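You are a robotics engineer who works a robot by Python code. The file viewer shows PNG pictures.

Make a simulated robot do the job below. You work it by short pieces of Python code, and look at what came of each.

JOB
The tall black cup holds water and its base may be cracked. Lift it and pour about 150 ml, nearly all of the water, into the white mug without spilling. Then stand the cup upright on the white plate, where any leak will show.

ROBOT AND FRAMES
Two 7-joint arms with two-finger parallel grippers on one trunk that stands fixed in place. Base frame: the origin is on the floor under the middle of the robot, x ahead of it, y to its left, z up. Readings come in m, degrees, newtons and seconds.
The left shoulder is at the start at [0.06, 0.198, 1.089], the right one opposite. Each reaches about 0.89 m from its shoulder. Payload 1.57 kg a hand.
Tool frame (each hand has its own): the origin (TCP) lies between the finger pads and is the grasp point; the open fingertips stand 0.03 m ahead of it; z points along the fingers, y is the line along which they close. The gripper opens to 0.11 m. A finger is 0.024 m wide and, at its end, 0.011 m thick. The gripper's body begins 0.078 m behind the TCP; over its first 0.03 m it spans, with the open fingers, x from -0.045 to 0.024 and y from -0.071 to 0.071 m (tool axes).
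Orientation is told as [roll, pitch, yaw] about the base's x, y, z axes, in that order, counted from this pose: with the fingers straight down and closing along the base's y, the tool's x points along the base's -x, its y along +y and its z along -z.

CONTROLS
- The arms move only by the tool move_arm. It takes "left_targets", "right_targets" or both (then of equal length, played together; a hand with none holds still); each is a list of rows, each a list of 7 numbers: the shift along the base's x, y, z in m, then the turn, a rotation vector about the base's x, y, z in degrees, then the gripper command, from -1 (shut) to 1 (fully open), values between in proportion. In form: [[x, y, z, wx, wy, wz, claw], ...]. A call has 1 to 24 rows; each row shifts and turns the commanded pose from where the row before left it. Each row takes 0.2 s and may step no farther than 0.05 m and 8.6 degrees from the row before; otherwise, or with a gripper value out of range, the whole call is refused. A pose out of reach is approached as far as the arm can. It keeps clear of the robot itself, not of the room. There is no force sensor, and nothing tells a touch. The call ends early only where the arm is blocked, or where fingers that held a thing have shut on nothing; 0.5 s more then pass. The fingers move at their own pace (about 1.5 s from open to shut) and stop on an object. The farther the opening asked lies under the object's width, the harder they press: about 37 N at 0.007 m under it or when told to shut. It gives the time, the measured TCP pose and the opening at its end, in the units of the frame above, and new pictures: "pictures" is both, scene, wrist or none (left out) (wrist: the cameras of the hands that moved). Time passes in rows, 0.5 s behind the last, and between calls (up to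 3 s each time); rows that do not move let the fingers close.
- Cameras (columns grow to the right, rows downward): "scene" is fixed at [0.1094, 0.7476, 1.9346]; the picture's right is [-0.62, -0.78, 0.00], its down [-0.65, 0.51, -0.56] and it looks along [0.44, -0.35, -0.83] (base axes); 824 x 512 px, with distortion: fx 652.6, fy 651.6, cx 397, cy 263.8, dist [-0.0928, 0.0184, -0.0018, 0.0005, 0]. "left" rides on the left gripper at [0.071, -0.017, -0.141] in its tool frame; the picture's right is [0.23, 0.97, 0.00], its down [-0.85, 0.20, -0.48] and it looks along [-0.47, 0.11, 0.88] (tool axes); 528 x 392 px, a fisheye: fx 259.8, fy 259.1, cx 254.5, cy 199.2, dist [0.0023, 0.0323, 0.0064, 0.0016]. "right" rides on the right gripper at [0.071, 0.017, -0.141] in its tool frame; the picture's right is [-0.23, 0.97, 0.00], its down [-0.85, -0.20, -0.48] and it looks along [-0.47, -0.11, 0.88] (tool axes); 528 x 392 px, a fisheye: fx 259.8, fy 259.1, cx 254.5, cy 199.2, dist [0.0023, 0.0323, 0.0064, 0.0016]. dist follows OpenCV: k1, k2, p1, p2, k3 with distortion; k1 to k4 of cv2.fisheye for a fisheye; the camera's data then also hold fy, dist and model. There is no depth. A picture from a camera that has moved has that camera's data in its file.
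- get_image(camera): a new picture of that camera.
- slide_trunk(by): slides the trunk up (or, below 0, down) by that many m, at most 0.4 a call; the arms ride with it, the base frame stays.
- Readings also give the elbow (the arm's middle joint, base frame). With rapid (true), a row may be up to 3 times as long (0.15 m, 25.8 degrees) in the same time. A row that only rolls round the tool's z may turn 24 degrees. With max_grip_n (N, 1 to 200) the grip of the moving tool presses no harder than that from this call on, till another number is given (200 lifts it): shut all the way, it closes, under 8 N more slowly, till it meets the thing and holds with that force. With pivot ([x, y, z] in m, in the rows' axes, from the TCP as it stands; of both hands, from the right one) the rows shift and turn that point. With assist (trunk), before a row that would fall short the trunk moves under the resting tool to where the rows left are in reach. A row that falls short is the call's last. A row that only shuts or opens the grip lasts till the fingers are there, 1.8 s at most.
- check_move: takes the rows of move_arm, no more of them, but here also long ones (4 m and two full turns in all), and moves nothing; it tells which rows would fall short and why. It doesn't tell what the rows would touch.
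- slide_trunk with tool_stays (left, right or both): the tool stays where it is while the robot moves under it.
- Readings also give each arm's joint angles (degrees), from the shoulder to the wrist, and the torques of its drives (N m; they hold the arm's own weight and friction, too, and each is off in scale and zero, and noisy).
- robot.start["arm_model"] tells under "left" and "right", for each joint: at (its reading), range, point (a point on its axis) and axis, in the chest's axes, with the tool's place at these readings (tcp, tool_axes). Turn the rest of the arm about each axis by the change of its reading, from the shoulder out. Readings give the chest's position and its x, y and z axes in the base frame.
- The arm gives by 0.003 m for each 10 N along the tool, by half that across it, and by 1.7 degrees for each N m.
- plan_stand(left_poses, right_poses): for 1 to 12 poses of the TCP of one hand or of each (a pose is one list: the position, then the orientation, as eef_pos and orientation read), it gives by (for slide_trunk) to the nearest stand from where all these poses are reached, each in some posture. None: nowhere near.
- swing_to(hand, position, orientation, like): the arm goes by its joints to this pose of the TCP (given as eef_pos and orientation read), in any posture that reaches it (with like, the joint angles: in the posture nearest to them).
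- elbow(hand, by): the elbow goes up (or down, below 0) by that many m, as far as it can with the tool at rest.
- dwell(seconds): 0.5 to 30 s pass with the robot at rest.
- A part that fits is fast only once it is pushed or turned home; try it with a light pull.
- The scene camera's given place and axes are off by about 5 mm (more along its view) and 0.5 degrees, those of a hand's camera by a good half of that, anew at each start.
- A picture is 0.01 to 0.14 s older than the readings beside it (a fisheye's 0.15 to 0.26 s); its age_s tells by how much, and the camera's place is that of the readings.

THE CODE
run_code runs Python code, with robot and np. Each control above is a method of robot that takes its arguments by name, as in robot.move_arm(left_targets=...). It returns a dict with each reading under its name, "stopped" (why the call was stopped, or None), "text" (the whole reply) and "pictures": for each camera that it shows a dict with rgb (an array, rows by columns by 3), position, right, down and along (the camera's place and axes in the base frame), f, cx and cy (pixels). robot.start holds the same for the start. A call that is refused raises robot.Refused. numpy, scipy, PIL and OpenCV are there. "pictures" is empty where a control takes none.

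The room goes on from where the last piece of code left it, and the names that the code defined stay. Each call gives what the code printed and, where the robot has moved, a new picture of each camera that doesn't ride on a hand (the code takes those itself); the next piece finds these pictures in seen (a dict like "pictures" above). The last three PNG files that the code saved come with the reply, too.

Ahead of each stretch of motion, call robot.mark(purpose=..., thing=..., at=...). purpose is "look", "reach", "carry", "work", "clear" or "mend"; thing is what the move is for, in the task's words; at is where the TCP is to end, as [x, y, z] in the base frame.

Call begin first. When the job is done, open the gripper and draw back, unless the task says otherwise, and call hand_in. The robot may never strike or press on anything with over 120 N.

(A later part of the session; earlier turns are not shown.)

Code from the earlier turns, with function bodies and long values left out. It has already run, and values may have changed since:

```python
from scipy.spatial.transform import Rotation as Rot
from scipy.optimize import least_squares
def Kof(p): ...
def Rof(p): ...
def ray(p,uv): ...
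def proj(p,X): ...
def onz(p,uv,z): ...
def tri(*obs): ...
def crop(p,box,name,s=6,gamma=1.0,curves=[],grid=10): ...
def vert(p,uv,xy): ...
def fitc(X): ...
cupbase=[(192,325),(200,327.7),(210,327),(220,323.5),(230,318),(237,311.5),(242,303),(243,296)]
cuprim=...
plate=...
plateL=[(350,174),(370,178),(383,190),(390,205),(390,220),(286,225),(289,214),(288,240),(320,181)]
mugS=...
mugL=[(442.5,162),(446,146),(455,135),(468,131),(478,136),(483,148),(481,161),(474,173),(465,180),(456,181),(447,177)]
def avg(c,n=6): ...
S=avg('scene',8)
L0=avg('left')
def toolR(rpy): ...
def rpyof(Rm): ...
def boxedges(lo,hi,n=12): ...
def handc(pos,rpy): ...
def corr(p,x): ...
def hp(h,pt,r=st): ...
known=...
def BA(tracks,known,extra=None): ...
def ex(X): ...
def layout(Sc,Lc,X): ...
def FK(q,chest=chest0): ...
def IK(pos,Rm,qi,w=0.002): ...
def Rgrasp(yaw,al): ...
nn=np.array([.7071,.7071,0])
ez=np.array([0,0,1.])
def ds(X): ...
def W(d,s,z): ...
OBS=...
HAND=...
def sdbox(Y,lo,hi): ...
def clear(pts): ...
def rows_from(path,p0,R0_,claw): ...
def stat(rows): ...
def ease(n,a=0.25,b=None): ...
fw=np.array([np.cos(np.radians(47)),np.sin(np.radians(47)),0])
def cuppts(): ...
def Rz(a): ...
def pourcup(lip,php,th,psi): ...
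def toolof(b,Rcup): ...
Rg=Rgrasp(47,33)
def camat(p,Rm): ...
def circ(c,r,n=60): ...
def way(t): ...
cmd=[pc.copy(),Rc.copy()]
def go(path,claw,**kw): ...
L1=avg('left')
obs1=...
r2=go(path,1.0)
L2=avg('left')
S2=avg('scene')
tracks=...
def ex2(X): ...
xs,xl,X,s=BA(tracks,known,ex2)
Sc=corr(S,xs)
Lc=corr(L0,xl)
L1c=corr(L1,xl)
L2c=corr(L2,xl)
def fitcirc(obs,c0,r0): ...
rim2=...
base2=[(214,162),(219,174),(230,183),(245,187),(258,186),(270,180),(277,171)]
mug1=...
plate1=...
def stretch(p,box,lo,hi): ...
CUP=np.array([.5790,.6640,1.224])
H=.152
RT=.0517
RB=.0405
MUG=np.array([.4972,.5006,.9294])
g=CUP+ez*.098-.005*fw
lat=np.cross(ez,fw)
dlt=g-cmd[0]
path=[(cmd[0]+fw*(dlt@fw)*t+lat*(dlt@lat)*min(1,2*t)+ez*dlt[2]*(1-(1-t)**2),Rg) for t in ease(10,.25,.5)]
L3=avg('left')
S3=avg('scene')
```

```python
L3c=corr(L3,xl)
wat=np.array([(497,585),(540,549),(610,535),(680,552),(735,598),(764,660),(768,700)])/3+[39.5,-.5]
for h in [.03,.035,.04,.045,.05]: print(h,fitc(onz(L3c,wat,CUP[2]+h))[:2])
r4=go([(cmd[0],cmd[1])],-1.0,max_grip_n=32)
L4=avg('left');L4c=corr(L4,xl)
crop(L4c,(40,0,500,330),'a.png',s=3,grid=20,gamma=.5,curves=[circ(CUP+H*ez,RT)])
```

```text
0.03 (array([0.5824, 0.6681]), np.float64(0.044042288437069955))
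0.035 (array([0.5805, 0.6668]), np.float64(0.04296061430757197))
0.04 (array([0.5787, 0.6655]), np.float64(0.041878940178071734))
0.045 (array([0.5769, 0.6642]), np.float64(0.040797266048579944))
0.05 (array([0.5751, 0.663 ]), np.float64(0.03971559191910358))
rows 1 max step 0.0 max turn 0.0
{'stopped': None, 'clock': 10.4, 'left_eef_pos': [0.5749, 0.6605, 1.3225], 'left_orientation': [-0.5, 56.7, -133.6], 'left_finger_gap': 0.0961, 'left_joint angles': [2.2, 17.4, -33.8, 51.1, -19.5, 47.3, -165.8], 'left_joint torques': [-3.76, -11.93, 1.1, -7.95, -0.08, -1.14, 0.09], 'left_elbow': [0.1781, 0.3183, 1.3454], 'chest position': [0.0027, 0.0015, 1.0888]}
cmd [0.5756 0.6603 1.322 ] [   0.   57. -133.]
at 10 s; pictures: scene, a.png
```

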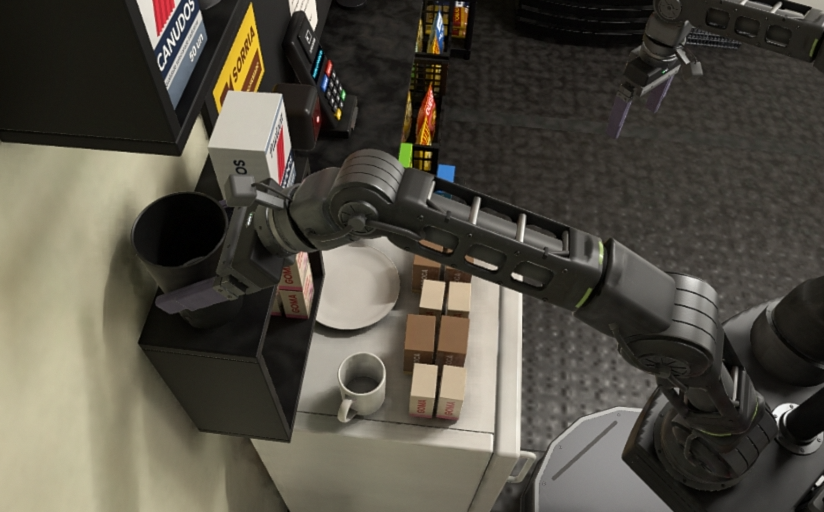

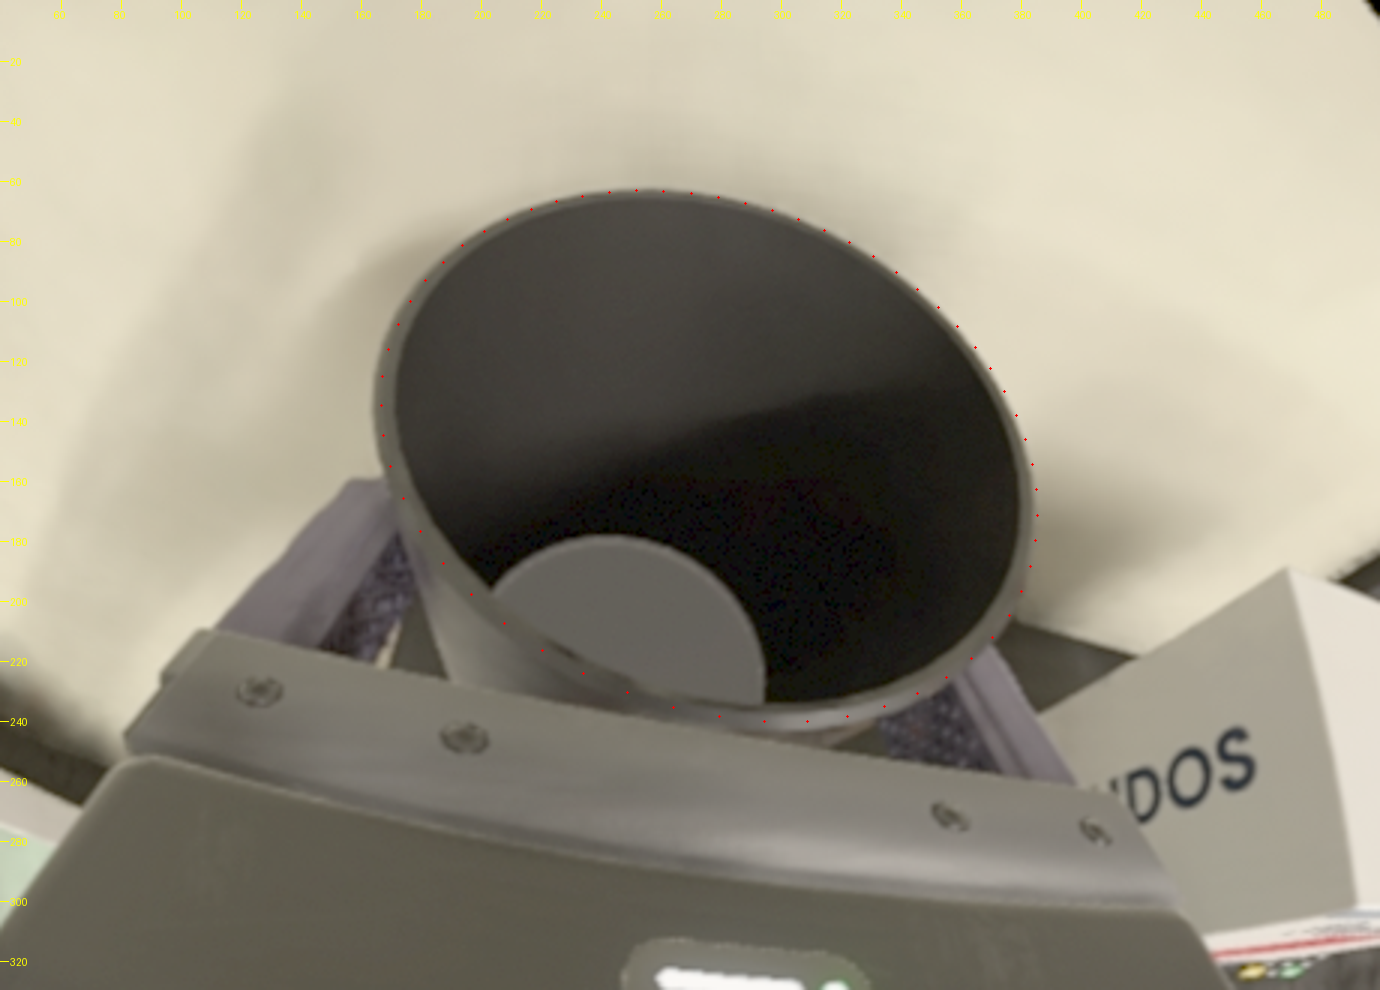

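```python
p4=np.array(r4['left_eef_pos']);R4=toolR(r4['left_orientation'])
Rcup0=Rz(47);Tc=Rcup0.T@(p4-(CUP+.0005*lat));Rtc=Rcup0.T@R4;print(Tc,rpyof(Rtc))
def hand(gap):
    h=gap/2;o=[]
    for sg in (1,-1):
        o+=[boxedges([-.012,h,0],[.012,h+.011,.03])*[1,sg,1],boxedges([-.013,h,-.078],[.013,h+.016,.008])*[1,sg,1]]
    o+=[boxedges([-.025,-max(.06,h+.016),-.115],[.025,max(.06,h+.016),-.078]),boxedges([-.048,-.035,-.14],[.024,.035,-.078]),boxedges([.03,-.04,-.175],[.095,.01,-.12]),boxedges([-.045,-.045,-.285],[.045,.045,-.15])]
    return np.vstack(o)
HAND=hand(.096)
print('handle',ds(tri((Sc,(347,401)),(L1c,(171,16)))[0]),ds(tri((Sc,(342,418)),(L1c,(169.5,4)),(Lc,(486.5,146)))[0]))
OBS['handle']=([.70,.035,.85],[.74,.085,.925])
gx=np.linspace(-.05,.05,101);gz=np.linspace(.0065,H-.0005,146);GX,GY,GZ=np.meshgrid(gx,gx,gz,indexing='ij')
rin=lambda z:.0385+(.0497-.0385)*z/H
m=np.hypot(GX,GY)<rin(GZ);VX,VZ=GX[m],GZ[m]
print('upright',(VZ<.04).sum()/1000)
def vol(th):
    t=np.radians(th);return ((VZ*np.cos(t)-VX*np.sin(t))<H*np.cos(t)-.0497*np.sin(t)).sum()/1000
print([(t,round(vol(t))) for t in range(60,88,2)])
for php,psi in [(-45,160),(-45,150),(-45,140),(-30,150),(-52,150)]:
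    q=np.array([0,20,-20,110,-90,45,-80.])
    for th in [45,60,68,75,82,90]:
        lip=MUG+ez*(.03+max(0,68-th)*.0016)-.012*Rz(php)[:,0]
        b,Rcup=pourcup(lip,php,th,psi);p,Rm=toolof(b,Rcup);q,e=IK(p,Rm,q)
        print(php,psi,th,clear(HAND@Rm.T+p),clear(cuppts()@Rcup.T+b),q.round(0),round(e,2),proj(camat(p,Rm),MUG).round())
```

```text
[-0.0054  0.0001  0.0985] [ -0.5  56.7 179.4]
handle [0.7234 0.0491 0.9139] [0.73   0.0728 0.9032]
upright 172.674
[(60, 348), (62, 312), (64, 276), (66, 240), (68, 206), (70, 173), (72, 143), (74, 113), (76, 86), (78, 62), (80, 40), (82, 21), (84, 7), (86, 0)]
-45 160 45 ('handle', 0.009) ('handle', 0.008) [   6.    1.  -26.  131. -120.   35. -110.] 0.0 [394. 162.]
-45 160 60 ('handle', 0.001) ('handle', 0.012) [   3.    8.  -25.  129. -117.   48. -118.] 0.0 [404. 140.]
-45 160 68 ('handle', -0.002) ('handle', 0.011) [   1.   12.  -24.  128. -115.   54. -121.] 0.0 [403. 129.]
-45 160 75 ('handle', 0.006) ('handle', 0.021) [  -1.   14.  -24.  127. -113.   59. -126.] 0.0 [406. 124.]
-45 160 82 ('handle', 0.014) ('mug', 0.028) [  -2.   17.  -24.  126. -112.   65. -131.] 0.0 [409. 120.]
-45 160 90 ('handle', 0.022) ('mug', 0.03) [  -4.   21.  -24.  124. -111.   70. -136.] 0.0 [412. 115.]
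-45 150 45 ('handle', 0.016) ('handle', 0.008) [ -56.   19.  -99.  127. -121.    7. -106.] 0.0 [382. 143.]
-45 150 60 ('handle', 0.006) ('handle', 0.012) [ -49.   40.  -93.  126. -115.    4. -105.] 0.0 [391. 121.]
-45 150 68 ('handle', 0.001) ('handle', 0.011) [ -47.   54.  -93.  125. -113.    0. -103.] 0.0 [391. 111.]
-45 150 75 ('handle', 0.007) ('handle', 0.021) [ -47.   69.  -97.  124. -114.   -7.  -97.] 0.0 [394. 107.]
-45 150 82 ('handle', 0.014) ('mug', 0.028) [ -47.   81. -100.  123. -117.  -13.  -91.] 0.0 [396. 102.]
-45 150 90 ('handle', 0.022) ('mug', 0.03) [ -46.   92. -102.  121. -121.  -18.  -85.] 0.0 [399.  98.]
-45 140 45 ('mug', 0.019) ('handle', 0.008) [ -50.   26. -101.  122. -124.  -13. -107.] 0.0 [368. 125.]
-45 140 60 ('handle', 0.015) ('handle', 0.012) [ -47.   45.  -98.  121. -125.  -13. -101.] 0.0 [377. 104.]
-45 140 68 ('handle', 0.011) ('handle', 0.011) [ -45.   55.  -98.  121. -126.  -14.  -97.] 0.0 [376.  95.]
-45 140 75 ('handle', 0.015) ('handle', 0.021) [ -45.   65. -100.  119. -128.  -18.  -92.] 0.0 [379.  91.]
-45 140 82 ('handle', 0.02) ('mug', 0.028) [ -45.   74. -101.  118. -131.  -22.  -88.] 0.0 [381.  86.]
-45 140 90 ('handle', 0.027) ('mug', 0.03) [ -45.   84. -103.  116. -134.  -25.  -84.] 0.0 [384.  82.]
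-30 150 45 ('mug', 0.016) ('handle', 0.012) [   3.    0.  -23.  128.  -96.   41. -125.] 0.0 [382. 143.]
-30 150 60 ('handle', 0.017) ('handle', 0.015) [   1.    8.  -22.  123.  -92.   53. -133.] 0.0 [391. 121.]
-30 150 68 ('handle', 0.016) ('handle', 0.014) [  -1.   13.  -21.  121.  -90.   59. -137.] 0.0 [391. 111.]
-30 150 75 ('handle', 0.019) ('handle', 0.023) [  -2.   16.  -21.  118.  -88.   64. -142.] 0.0 [394. 107.]
-30 150 82 ('handle', 0.024) ('mug', 0.028) [  -3.   20.  -21.  115.  -87.   70. -147.] 0.0 [396. 102.]
-30 150 90 ('handle', 0.03) ('mug', 0.03) [  -4.   24.  -21.  111.  -86.   75. -152.] 0.0 [399.  98.]
-52 150 45 ('handle', 0.011) ('handle', 0.007) [ -57.   11. -100.  125. -132.    6. -106.] 0.01 [382. 143.]
-52 150 60 ('handle', 0.003) ('handle', 0.012) [ -48.   26.  -90.  126. -129.   11. -106.] 0.0 [391. 121.]
-52 150 68 ('handle', -0.0) ('handle', 0.011) [ -46.   35.  -88.  126. -126.   12. -106.] 0.0 [391. 111.]
-52 150 75 ('handle', 0.007) ('handle', 0.02) [ -47.   46.  -90.  126. -121.   10. -107.] 0.0 [394. 107.]
-52 150 82 ('handle', 0.014) ('mug', 0.028) [ -48.   59.  -92.  125. -117.    5. -107.] 0.0 [396. 102.]
-52 150 90 ('handle', 0.022) ('mug', 0.03) [ -48.   75.  -96.  124. -115.   -1. -104.] 0.0 [399.  98.]
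at 10 s; pictures: none, as the robot has not moved
```

```python
from scipy.interpolate import BSpline
PHP,PSI=-33,148;pd=Rz(PHP)[:,0]
def lipat(th): return MUG+ez*np.interp(th,[50,58,68,76,84],[.066,.048,.027,.020,.017])-.012*pd
def pourpose(th): return toolof(*pourcup(lipat(th),PHP,th,PSI))
def cupof(p,Rm): Rcup=Rm@Rtc.T;return p-Rcup@Tc,Rcup
def spline(ctrl,k=3):
    ctrl=np.array(ctrl);n=len(ctrl);kn=np.r_[[0]*k,np.linspace(0,1,n-k+1),[1]*k];P_=BSpline(kn,ctrl,k)(np.linspace(0,1,1000))
    s=np.r_[0,np.cumsum(np.linalg.norm(np.diff(P_,axis=0),axis=1))];return lambda t:np.array([np.interp(t*s[-1],s,P_[:,i]) for i in range(3)])
def sm(t,a,b): x=np.clip((t-a)/(b-a),0,1);return x*x*(3-2*x)
def show(path,q):
    for p,Rm in path:
        b,Rcup=cupof(p,Rm);q,e=IK(p,Rm,q,w=.02)
        print(ds(p).round(3),'tilt',round(np.degrees(np.arccos(min(1,Rcup[2,2])))),clear(HAND@Rm.T+p),clear(cuppts()@Rcup.T+b),q.round(0),round(e,2))
pe,Re=pourpose(50);print(ds(pe))
g=cmd[0].copy();gd=ds(g)
sp=spline([g,g+ez*.018,g+ez*.026-nn*.02,W(.78,.065,1.348),W(.70,.07,1.345),W(.685,.075,1.24),pe+ez*.08,pe])
path=[]
N=24
for i,t in enumerate(ease(N,.3,.3)):
    u_=(i+1)/N;th=50*sm(u_,.5,1);yaw=47+(PHP-90+PSI-47)*sm(u_,.45,1)
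    Rm=Rot.from_rotvec(np.cross(ez,pd)*np.radians(th)).as_matrix()@Rz(yaw)@Rtc
    path.append((sp(t),Rm))
show(path,np.array(r4['left_joint angles']))
rows=rows_from(path,cmd[0],cmd[1],-1.);stat(rows);print(robot.check_move(left_targets=rows)['text'])
print(robot.check_move(left_targets=rows_from(path[1::2]+[pourpose(t) for t in (58,68,76,84,88)],cmd[0],cmd[1],-1.))['text'])
```

```text
[0.6828 0.0876 1.0029]
[0.874 0.06  1.324] tilt 0 ('wall', 0.044) ('shelf', 0.002) [   3.   18.  -34.   50.  -19.   48. -166.] 0.01
[0.873 0.06  1.33 ] tilt 0 ('wall', 0.045) ('shelf', 0.008) [   3.   19.  -33.   48.  -18.   49. -167.] 0.01
[0.868 0.06  1.339] tilt 0 ('wall', 0.05) ('shelf', 0.017) [   3.   18.  -33.   47.  -19.   50. -167.] 0.0
[0.854 0.06  1.345] tilt 0 ('canudos', 0.054) ('shelf', 0.022) [  -1.   15.  -34.   51.  -22.   50. -165.] 0.03
[0.835 0.061 1.347] tilt 0 ('canudos', 0.056) ('shelf', 0.024) [  -5.   10.  -34.   58.  -29.   50. -161.] 0.05
[0.812 0.063 1.348] tilt 0 ('canudos', 0.058) ('shelf', 0.025) [  -9.    4.  -33.   65.  -38.   50. -156.] 0.05
[0.784 0.065 1.348] tilt 0 ('canudos', 0.061) ('shelf', 0.025) [ -12.   -2.  -29.   73.  -47.   51. -150.] 0.05
[0.754 0.067 1.346] tilt 0 ('canudos', 0.072) ('shelf', 0.024) [ -12.   -9.  -24.   80.  -54.   54. -144.] 0.04
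[0.725 0.069 1.339] tilt 0 ('canudos', 0.088) ('shelf', 0.036) [ -12.  -15.  -20.   88.  -59.   56. -140.] 0.03
[0.704 0.071 1.317] tilt 0 ('shelf', 0.103) ('shelf', 0.053) [ -11.  -19.  -17.   96.  -63.   55. -135.] 0.03
[0.694 0.073 1.289] tilt 0 ('shelf', 0.095) ('shelf', 0.06) [  -9.  -22.  -17.  103.  -66.   52. -130.] 0.02
[0.69  0.075 1.259] tilt 0 ('shelf', 0.085) ('shelf', 0.062) [  -8.  -24.  -18.  109.  -69.   48. -127.] 0.02
[0.688 0.077 1.228] tilt 1 ('shelf', 0.084) ('shelf', 0.063) [  -7.  -25.  -19.  115.  -72.   44. -124.] 0.02
[0.686 0.079 1.198] tilt 4 ('shelf', 0.084) ('shelf', 0.061) [  -5.  -25.  -21.  119.  -76.   41. -123.] 0.01
[0.685 0.081 1.167] tilt 8 ('shelf', 0.083) ('shelf', 0.06) [  -4.  -24.  -22.  122.  -80.   39. -123.] 0.01
[0.684 0.083 1.137] tilt 13 ('shelf', 0.082) ('shelf', 0.059) [  -3.  -22.  -24.  125.  -84.   37. -123.] 0.01
[0.684 0.085 1.107] tilt 19 ('shelf', 0.08) ('shelf', 0.059) [  -2.  -19.  -25.  127.  -88.   36. -123.] 0.01
[0.683 0.086 1.079] tilt 25 ('shelf', 0.078) ('handle', 0.048) [  -1.  -15.  -26.  128.  -92.   35. -123.] 0.01
[0.683 0.087 1.056] tilt 31 ('mug', 0.072) ('handle', 0.032) [  -1.  -11.  -26.  128.  -93.   36. -125.] 0.0
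[0.683 0.087 1.037] tilt 37 ('mug', 0.052) ('handle', 0.029) [  -0.   -8.  -27.  128.  -94.   37. -128.] 0.01
[0.683 0.088 1.022] tilt 42 ('mug', 0.039) ('handle', 0.025) [  -0.   -5.  -27.  127.  -94.   38. -131.] 0.01
[0.683 0.088 1.011] tilt 46 ('mug', 0.029) ('handle', 0.021) [  -0.   -2.  -27.  127.  -93.   40. -133.] 0.01
[0.683 0.088 1.005] tilt 49 ('mug', 0.023) ('handle', 0.019) [  -0.   -0.  -27.  126.  -93.   41. -135.] 0.01
[0.683 0.088 1.003] tilt 50 ('mug', 0.021) ('handle', 0.018) [  -0.    0.  -27.  126.  -92.   41. -136.] 0.0
rows 24 max step 0.0305 max turn 6.68
every row is in reach
every row is in reach
at 10 s; pictures: scene
```

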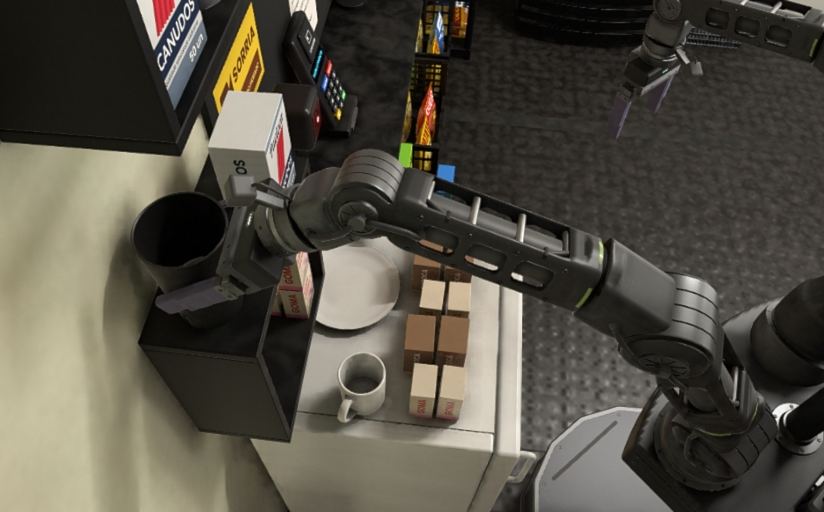

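```python
def lipat(th): return MUG+ez*np.interp(th,[50,58,68,76,84],[.085,.054,.027,.020,.017])-.012*pd
pe,Re=pourpose(50)
sp=spline([g,g+ez*.018,g+ez*.026-nn*.02,W(.78,.065,1.348),W(.70,.07,1.345),W(.685,.075,1.24),pe+ez*.08,pe])
path=[]
for i,t in enumerate(ease(N,.3,.3)):
    u_=(i+1)/N;th=50*sm(u_,.5,1);yaw=47+(PHP-90+PSI-47)*sm(u_,.45,1)
    path.append((sp(t),Rot.from_rotvec(np.cross(ez,pd)*np.radians(th)).as_matrix()@Rz(yaw)@Rtc))
robot.mark(purpose='carry',thing='tall black cup',at=[float(v) for v in pe])
r5=go(path,-1.0)
def look(r,extra=[]):
    Lh=corr(avg('left',4),xl);Sh=corr(avg('scene',4),xs)
    b,Rcup=cupof(np.array(r['left_eef_pos']),toolR(r['left_orientation']))
    rim=circ([0,0,H],RT)@Rcup.T+b;print('tilt',np.degrees(np.arccos(Rcup[2,2])),'lip-mug',rim[rim[:,2].argmin()]-MUG,'base',ds(b))
    crop(Lh,(100,0,528,320),'a.png',s=3,grid=20,gamma=.7,curves=[rim,circ(MUG,.04)]+extra)
    crop(Sh,(260,220,540,512),'b.png',s=4,gamma=.7,curves=[rim]+extra)
    return Lh,Sh
L5,S5=look(r5)
```

```text
rows 24 max step 0.0294 max turn 6.68
{'stopped': None, 'clock': 15.7, 'left_eef_pos': [0.4193, 0.5439, 1.0231], 'left_orientation': [-43.1, 18.1, 176.3], 'left_finger_gap': 0.0961, 'left_joint angles': [-9.1, -3.6, -33.2, 125.4, -88.6, 44.0, -140.9], 'left_joint torques': [-2.76, -5.42, 3.64, -8.32, -1.06, 0.23, -0.03], 'left_elbow': [0.0729, 0.3204, 1.373], 'chest position': [0.0023, 0.0015, 1.0891]}
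cmd [0.4209 0.5448 1.0219] [-43.2615  18.0986 176.1174]
tilt 49.92412728258649 lip-mug [-0.0125  0.0042  0.0864] base [0.6699 0.1609 0.9574]
at 16 s; pictures: scene, a.png, b.png
```

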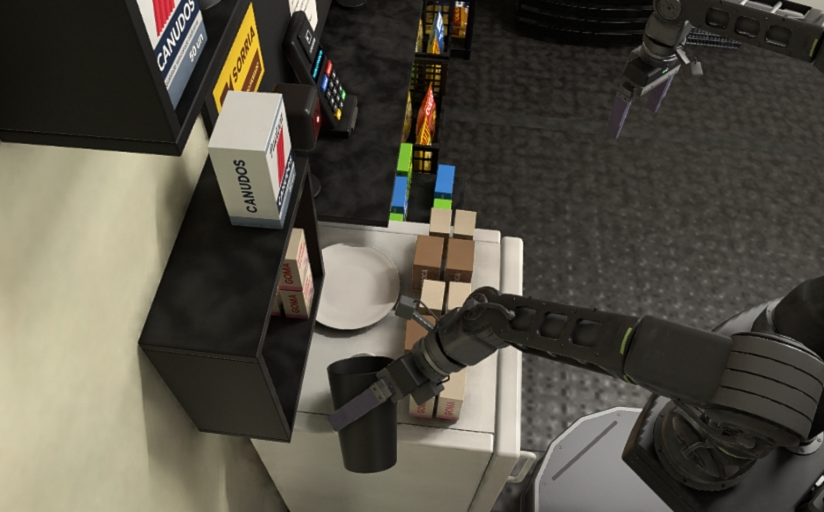

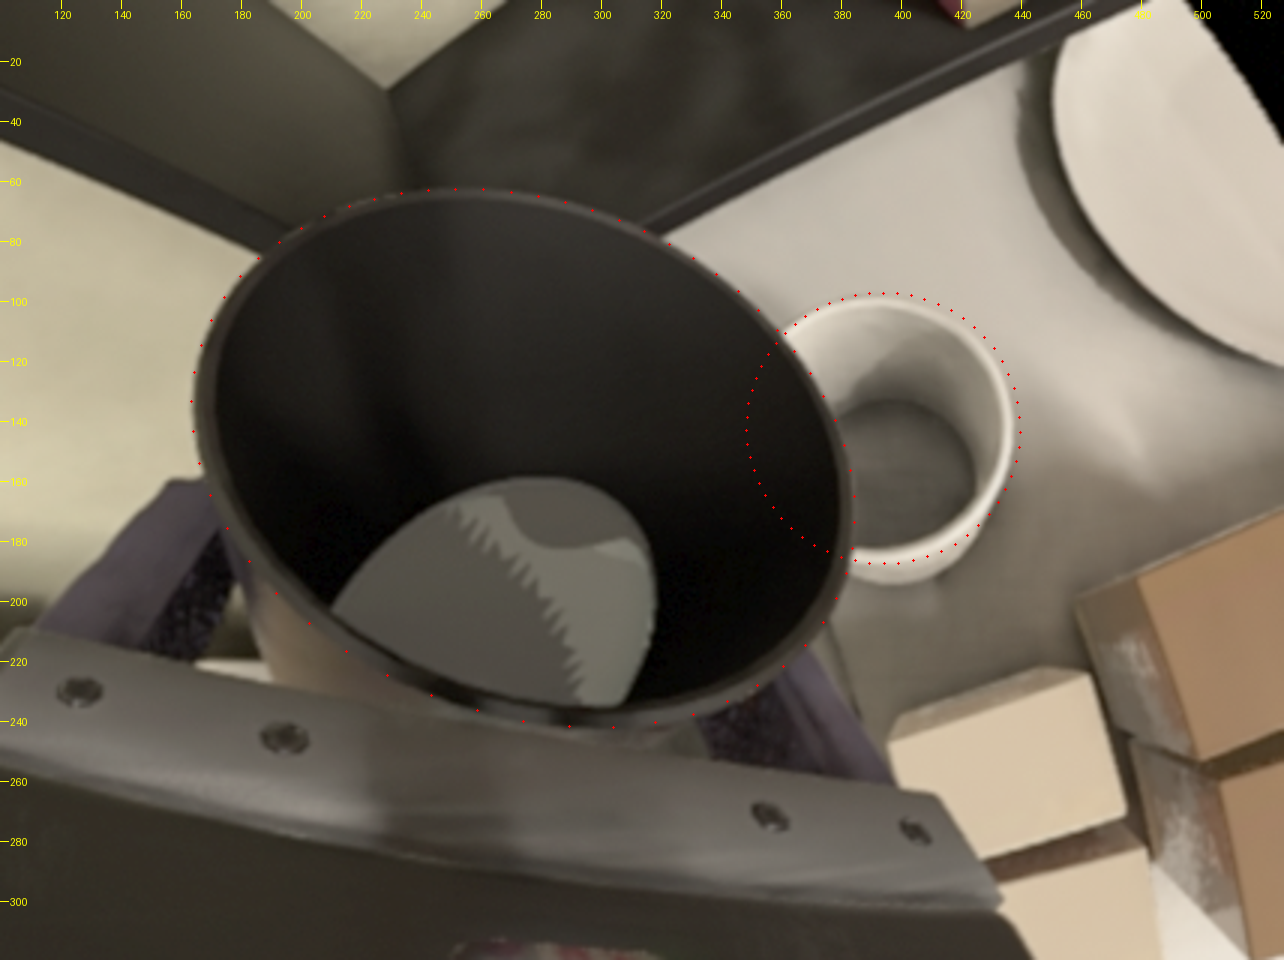

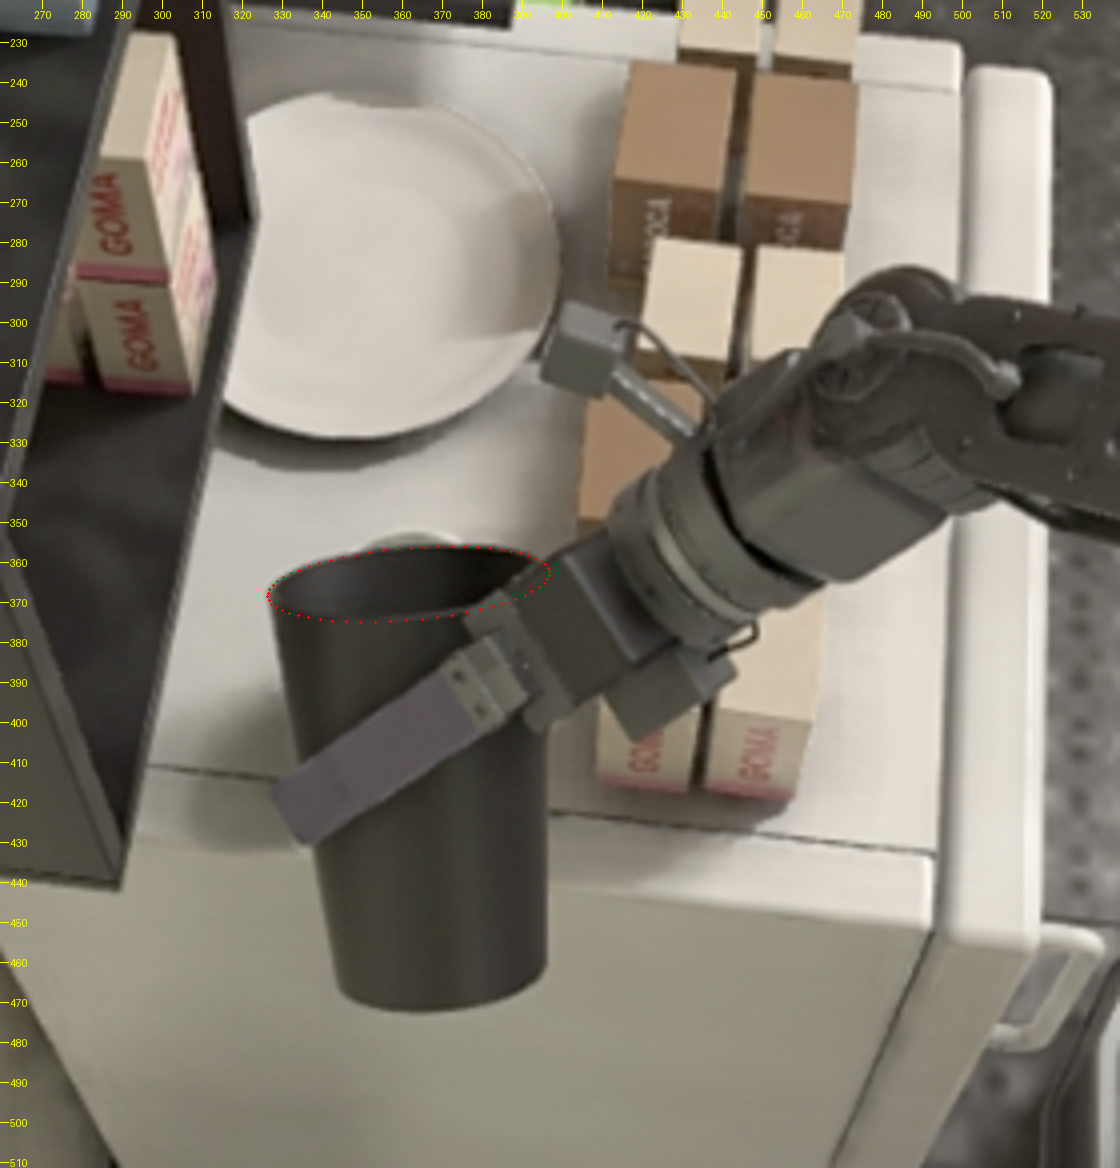

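```python
def incup(Lh,r,uv):
    b,Rcup=cupof(np.array(r['left_eef_pos']),toolR(r['left_orientation']))
    o=Rcup.T@(Lh['position']-b);out=[]
    for d in ray(Lh,uv)@Rcup:
        t=np.linspace(.05,.35,3000);Q=o+t[:,None]*d;ins=(np.hypot(Q[:,0],Q[:,1])<rin(Q[:,2]))&(Q[:,2]<H)
        out.append(Q[np.where(ins)[0][-1]] if ins.any() else [np.nan]*3)
    out=np.array(out);return out,out@Rcup[2],Rcup[2]
uv=np.array([(333,607),(400,532),(470,488),(540,477),(600,492),(645,540),(656,590),(648,655),(630,703)])/3+[99.5,-.5]
Q,lev,up=incup(L5,r5,uv);print(Q,lev)
VY=GY[m];hgt=VX*up[0]+VY*up[1]+VZ*up[2];print([(hgt<l).sum()/1000 for l in lev])
Q,lev,up=incup(L4c,r4,wat+[-.7,-.5]);print(lev,[(VZ<l).sum()/1000 for l in lev])
m5=np.array([(785,330),(820,303),(875,293),(940,311),(990,355),(1013,420),(1004,490),(965,540),(900,563),(860,561)])/3+[99.5,-.5]
print(fitcirc([(Sc,mugS),(Lc,mugL),(L1c,mug1),(L5,m5)],MUG,.04),fitc(onz(L5,m5,MUG[2]))[:2])
bot5=np.array([(840,410),(885,399),(930,412),(962,440),(976,480)])/3+[99.5,-.5]
bot1=np.array([(790,258),(850,245),(915,265),(960,310),(979,370),(965,435),(915,482)])/7+[39.5,-.5]
botS=np.array([(290,915),(325,890),(370,882),(415,893),(445,920)])/5+[289.5,199.5]
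print('mug floor',fitcirc([(Sc,botS),(L1c,bot1),(L5,bot5)],MUG-.085*ez,.035))
```

```text
[[ 0.0228  0.0327  0.0189]
 [ 0.038   0.0172  0.0443]
 [ 0.0432  0.0012  0.0649]
 [ 0.0416 -0.0149  0.078 ]
 [ 0.0346 -0.0285  0.0864]
 [ 0.0217 -0.0394  0.0888]
 [ 0.0105 -0.0435  0.0857]
 [-0.0036 -0.0442  0.0796]
 [-0.0148 -0.0415  0.0759]] [0.0241 0.0241 0.0249 0.0237 0.0231 0.0228 0.0227 0.0241 0.028 ]
[np.float64(172.975), np.float64(173.572), np.float64(179.456), np.float64(169.767), np.float64(165.251), np.float64(163.041), np.float64(162.728), np.float64(173.127), np.float64(204.381)]
[0.0437 0.0442 0.0424 0.0415 0.0399 0.0386 0.0393] [np.float64(194.406), np.float64(194.406), np.float64(183.5), np.float64(183.5), np.float64(172.674), np.float64(167.281), np.float64(167.281)]
(array([0.4969, 0.5013, 0.9291, 0.04  ]), np.float64(0.7025796672588625)) (array([0.4962, 0.5021]), np.float64(0.04020511606727979))
mug floor (array([0.4968, 0.5022, 0.849 , 0.032 ]), np.float64(0.8074992624663216))
at 16 s; pictures: none, as the robot has not moved
```

```python
MUG=np.array([.4967,.5018,.9292])
def lipat(th): return MUG+ez*np.interp(th,[50,58,67,76,84],[.085,.054,.027,.020,.017])-.011*pd
ths=list(50+17*ease(9,.2,.3));path=[pourpose(t) for t in ths]
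path2=[pourpose(t) for t in np.r_[67.8,68.6,69.4,np.linspace(70,80,21)]]
print(min((clear(HAND@Rm.T+p) for p,Rm in path+path2),key=lambda c:c[1]),min((clear(cuppts()@cupof(p,Rm)[1].T+cupof(p,Rm)[0]) for p,Rm in path+path2),key=lambda c:c[1]))
ck=robot.check_move(left_targets=rows_from(path+path2[::3]+[pourpose(86)],cmd[0],cmd[1],-1.))['text'];print(ck)
assert ck.startswith('every row')
robot.mark(purpose='work',thing='pour the water into the white mug',at=[float(v) for v in pourpose(82.5)[0]])
r6=go(path,-1.0)
L6,S6=look(r6)
b,Rcup=cupof(np.array(r6['left_eef_pos']),toolR(r6['left_orientation']))
if r6['stopped'] is None and np.linalg.norm(np.array(r6['left_eef_pos'])-cmd[0])<.004:
    import shutil;shutil.copy('a.png','c.png')
    r7=go(path2,-1.0);L7,S7=look(r7)
```

```text
('handle', 0.012) ('handle', 0.008)
every row is in reach
rows 9 max step 0.0065 max turn 2.51
{'stopped': None, 'clock': 18.0, 'left_eef_pos': [0.4256, 0.542, 0.9867], 'left_orientation': [-51.7, 3.0, 174.6], 'left_finger_gap': 0.0961, 'left_joint angles': [-9.5, 11.6, -32.5, 122.2, -90.7, 52.4, -139.8], 'left_joint torques': [-3.35, -8.77, 1.61, -7.59, -1.11, 0.94, 0.0], 'left_elbow': [0.1555, 0.3038, 1.3655], 'chest position': [0.0026, 0.0014, 1.089]}
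cmd [0.4258 0.5425 0.9856] [-51.4528   3.1123 174.5944]
tilt 67.21395156451531 lip-mug [-0.0105  0.0042  0.0279] base [0.67   0.171  0.9459]
rows 24 max step 0.0006 max turn 0.8
{'stopped': None, 'clock': 23.8, 'left_eef_pos': [0.4328, 0.5379, 0.9942], 'left_orientation': [-57.6, -8.2, 175.0], 'left_finger_gap': 0.096, 'left_joint angles': [-11.2, 18.9, -31.4, 117.5, -87.2, 61.6, -146.9], 'left_joint torques': [-3.83, -10.64, 1.12, -6.49, -1.2, 1.02, -0.03], 'left_elbow': [0.1905, 0.2894, 1.3562], 'chest position': [0.0027, 0.0013, 1.0891]}
cmd [0.4329 0.5379 0.9922] [-57.499   -8.4049 174.8752]
tilt 79.86570547085623 lip-mug [-0.0101  0.0047  0.0207] base [0.6706 0.1696 0.974 ]
at 29 s; pictures: scene, c.png, a.png, b.png
```

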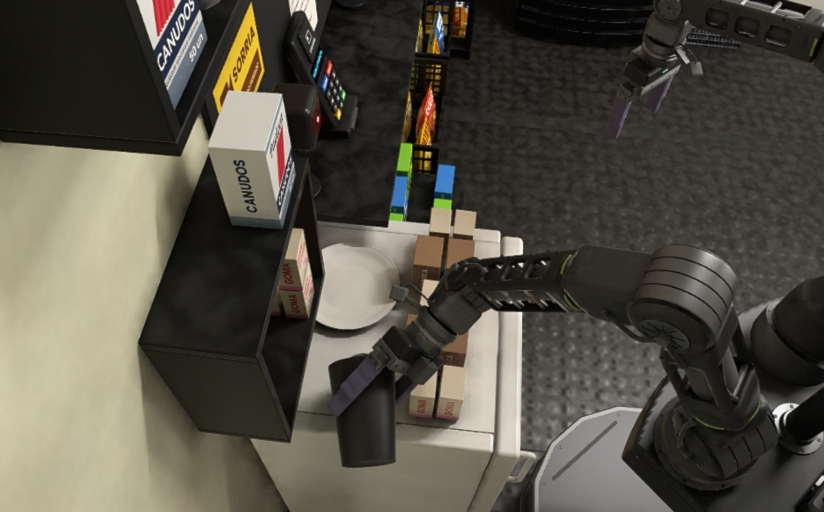

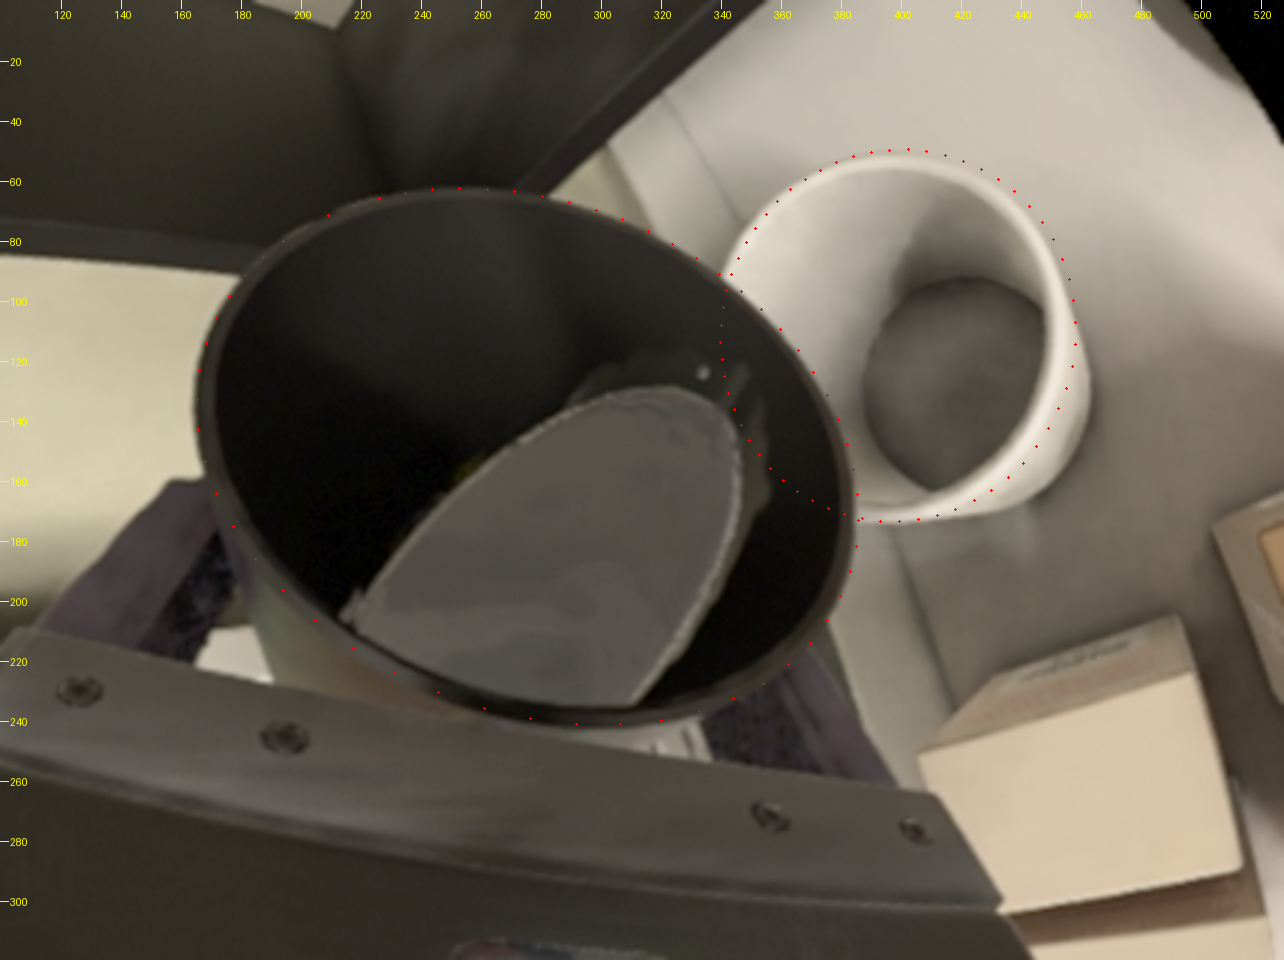

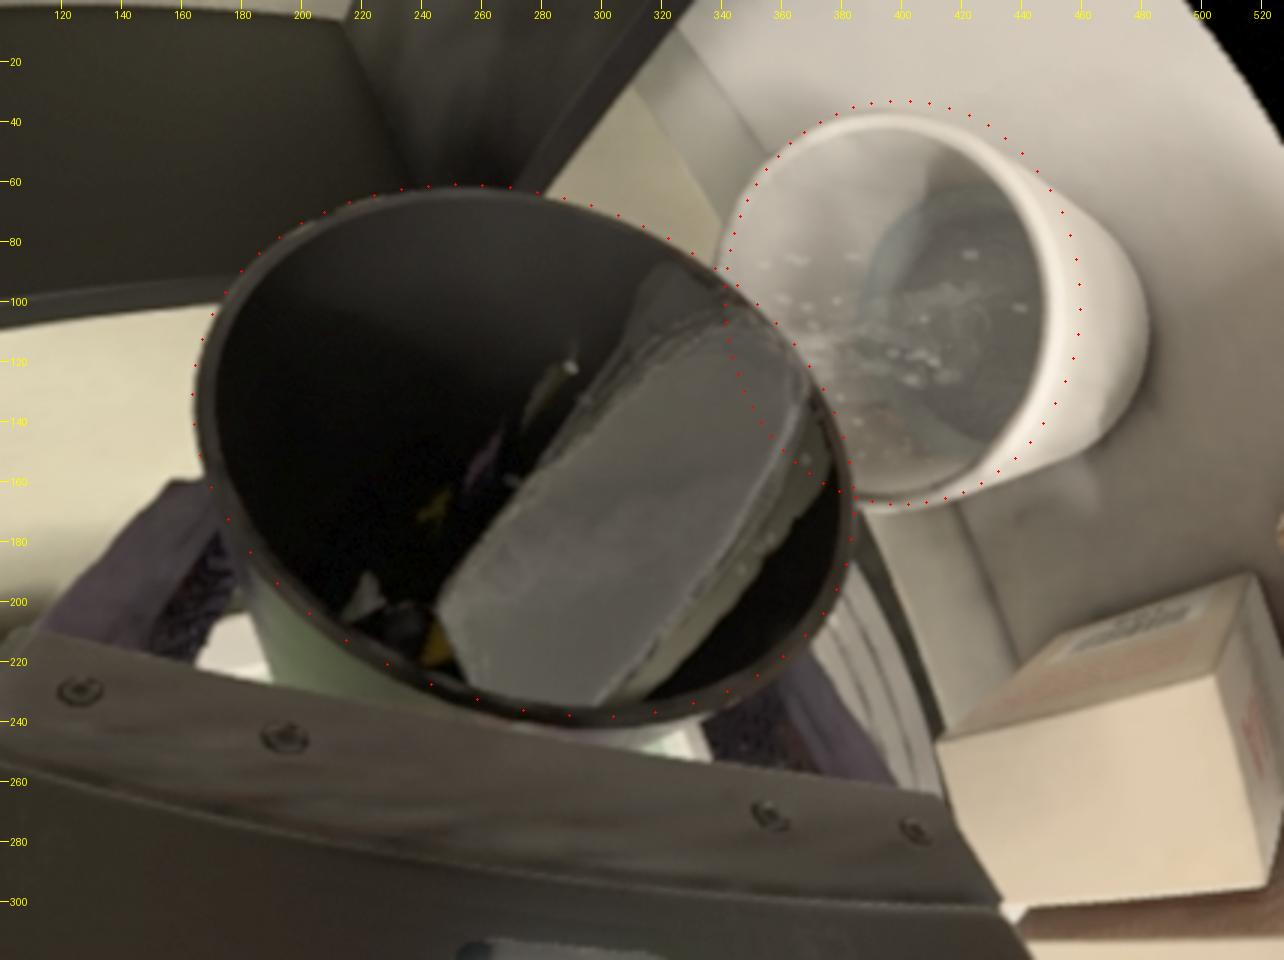

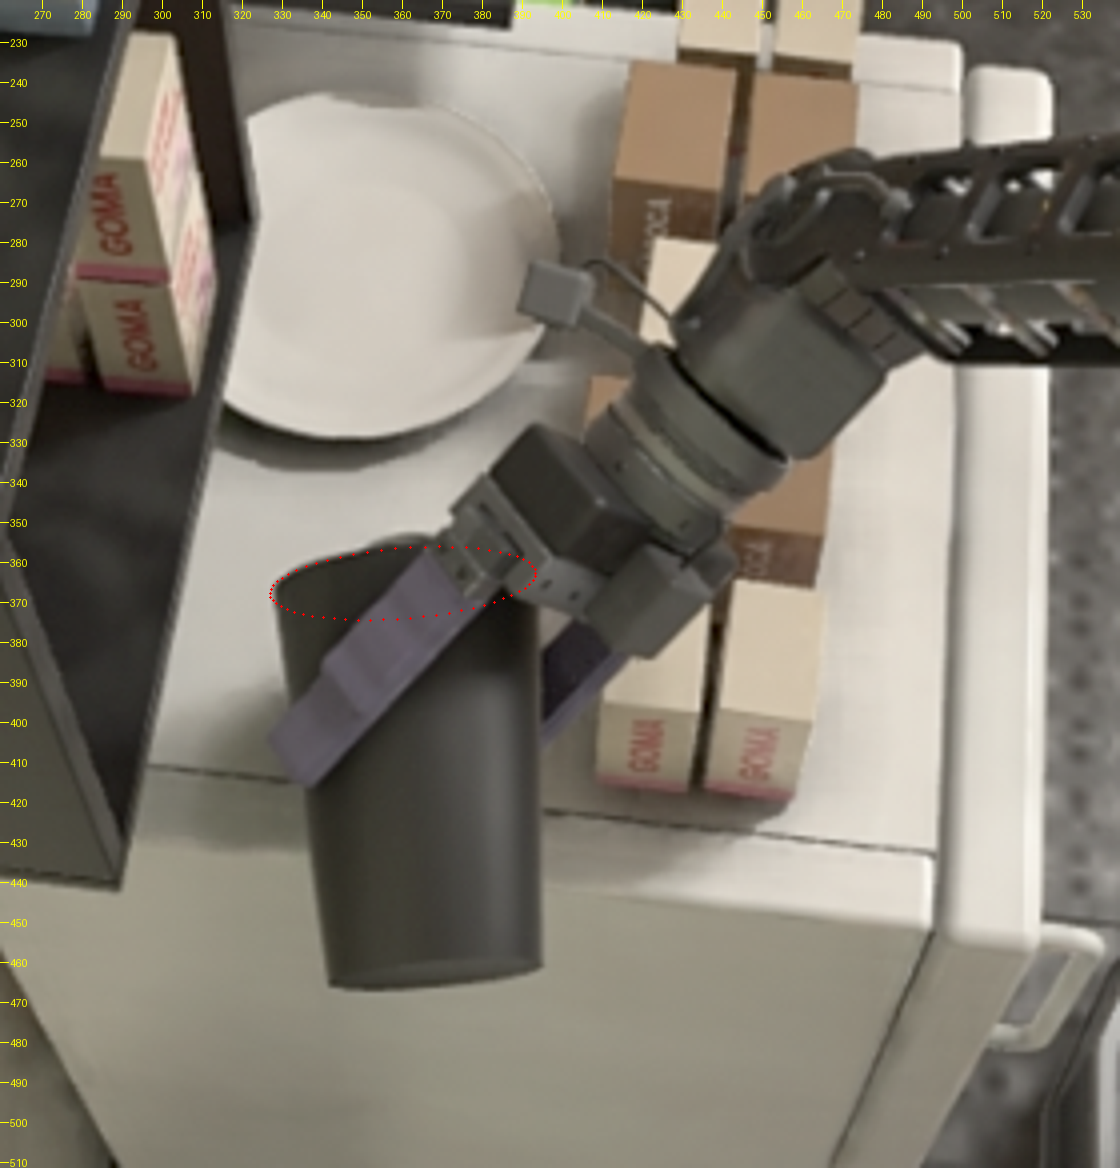

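```python
r8=robot.get_image(camera='left');print({k:r8.get(k) for k in ['clock','left_eef_pos','left_orientation']})
L8=corr(r8['pictures']['left'],xl)
crop(L8,(200,20,490,260),'a.png',s=5,grid=10,gamma=.8,curves=[circ(MUG,.04)])
```

```text
{'clock': None, 'left_eef_pos': None, 'left_orientation': None}
at 32 s; pictures: a.png
```

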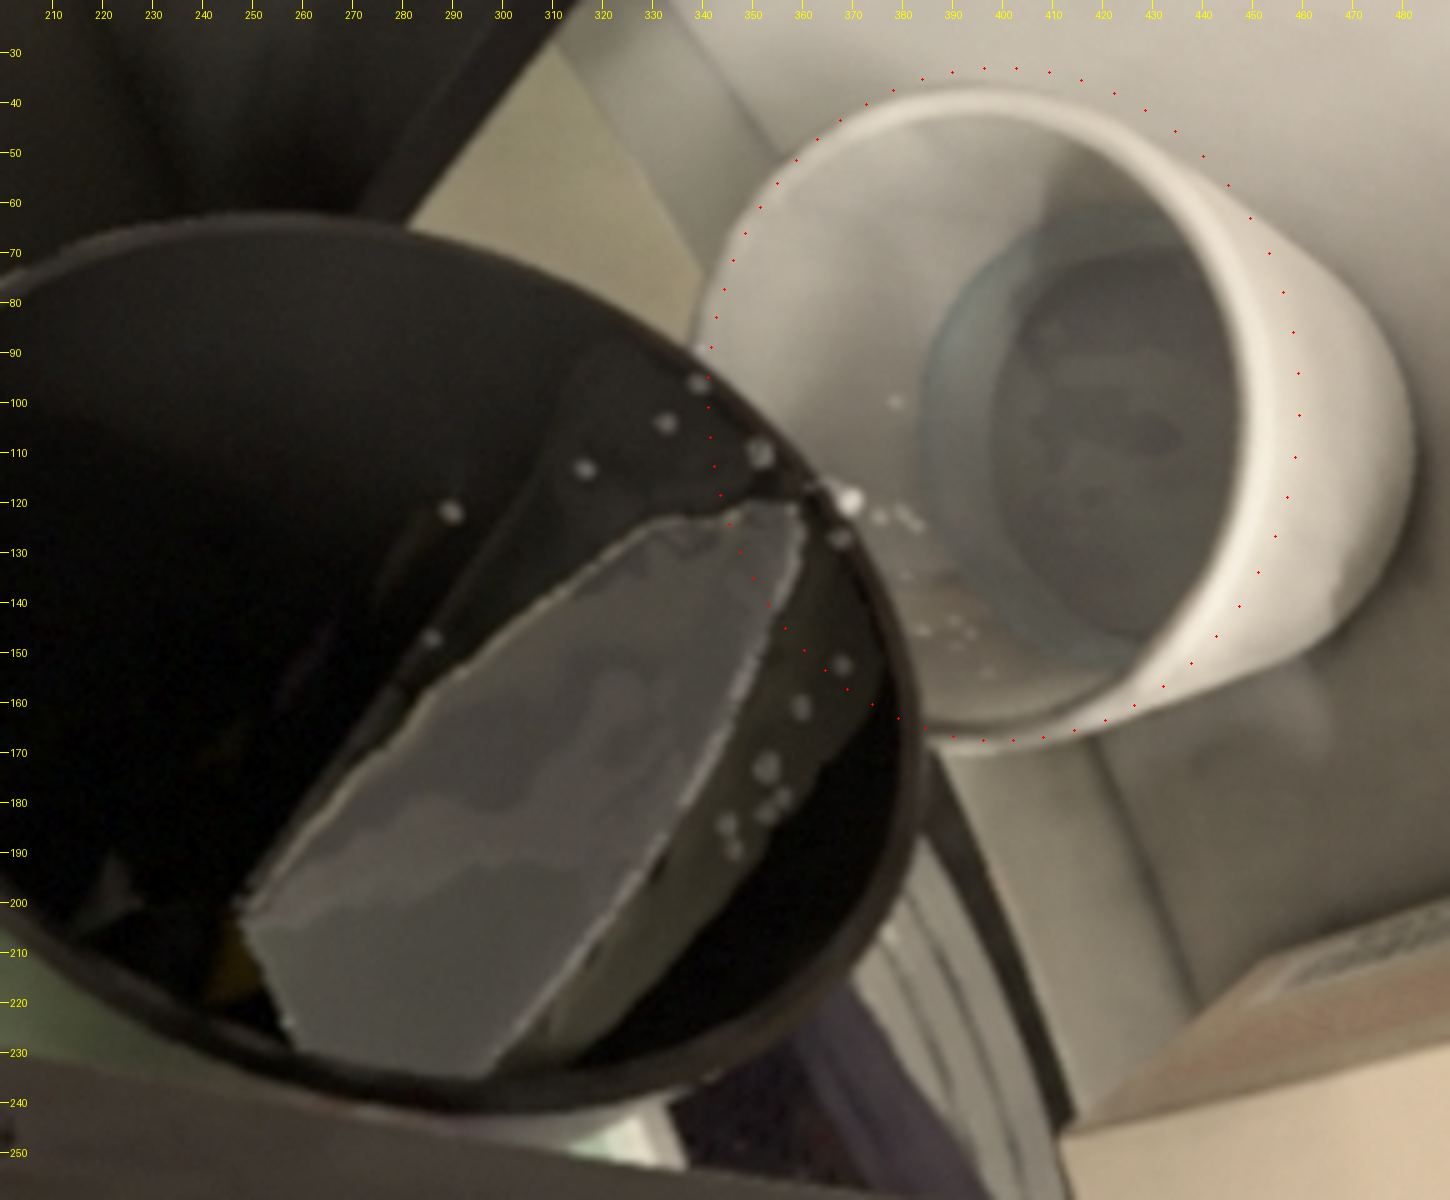

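```python
cv=lambda a:np.array(a)/5+[199.5,19.5]
rim8=cv([(695,330),(730,220),(800,135),(890,92),(990,80),(1090,100),(1180,165),(1245,270),(1275,400),(1255,540),(1190,660),(1090,733),(980,756)])
rin8=cv([(980,112),(1080,135),(1160,200),(1220,305),(1243,420),(1225,530),(1165,640),(1080,705),(980,725)])
w8=cv([(1100,205),(1030,228),(960,290),(925,370),(917,450),(935,540),(985,612),(1050,655),(1110,668)])
f8=cv([(1150,250),(1070,275),(1015,340),(992,430),(1005,520),(1050,595),(1130,638)])
for z in [.926,.929,.932]: print('rim',z,fitc(onz(L8,rim8,z))[:2],fitc(onz(L8,rin8,z))[:2])
for z in [.865,.87,.875,.88]: print('water',z,fitc(onz(L8,w8,z))[:2])
for z in [.84,.845,.85,.855]: print('floor',z,fitc(onz(L8,f8,z))[:2])
uv=cv([(255,890),(340,785),(430,690),(550,595),(650,522),(795,570),(745,690),(680,810),(590,955),(500,1060)])
Q,lev,up=incup(L8,r7,uv);print(Q,lev)
hgt=VX*up[0]+VY*up[1]+VZ*up[2];print([round((hgt<l).sum()/1000) for l in lev])
b,Rcup=cupof(np.array(r7['left_eef_pos']),toolR(r7['left_orientation']))
print('cup floor',(onz(L8,cv([(243,925),(295,1045)]),b[2]+np.mean(lev))-b)@Rcup)
```

```text
rim 0.926 (array([0.4943, 0.5068]), np.float64(0.04201001471334564)) (array([0.494 , 0.5063]), np.float64(0.03791449623330655))
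rim 0.929 (array([0.4945, 0.5051]), np.float64(0.04115081845776567)) (array([0.4942, 0.5046]), np.float64(0.037139062246481))
rim 0.932 (array([0.4947, 0.5034]), np.float64(0.04029162220219441)) (array([0.4944, 0.5029]), np.float64(0.036363628259664334))
water 0.865 (array([0.4938, 0.5094]), np.float64(0.037129732356111764))
water 0.87 (array([0.4941, 0.5073]), np.float64(0.03623583117313149))
water 0.875 (array([0.4944, 0.5053]), np.float64(0.03534192999015032))
water 0.88 (array([0.4946, 0.5032]), np.float64(0.03444802880715529))
floor 0.84 (array([0.4937, 0.5099]), np.float64(0.034591653187285916))
floor 0.845 (array([0.494 , 0.5081]), np.float64(0.03384833381436803))
floor 0.85 (array([0.4942, 0.5062]), np.float64(0.0331050144414604))
floor 0.855 (array([0.4944, 0.5044]), np.float64(0.032361695068526854))
[[ 0.039  -0.0036  0.0101]
 [ 0.0405 -0.0116  0.05  ]
 [ 0.0403 -0.0188  0.0808]
 [ 0.0375 -0.0276  0.1101]
 [ 0.0344 -0.0335  0.1303]
 [ 0.0192 -0.0451  0.1429]
 [ 0.0136 -0.0459  0.1275]
 [ 0.008  -0.0458  0.1088]
 [-0.0002 -0.0445  0.0818]
 [-0.0052 -0.042   0.0514]] [-0.0215 -0.0219 -0.0224 -0.0232 -0.023  -0.0225 -0.023  -0.0233 -0.0227 -0.0234]
[46, 43, 40, 35, 36, 39, 36, 34, 37, 34]
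cup floor [[ 0.0374 -0.0034 -0.0024]
 [ 0.0141 -0.0174 -0.0043]]
at 32 s; pictures: none, as the robot has not moved
```

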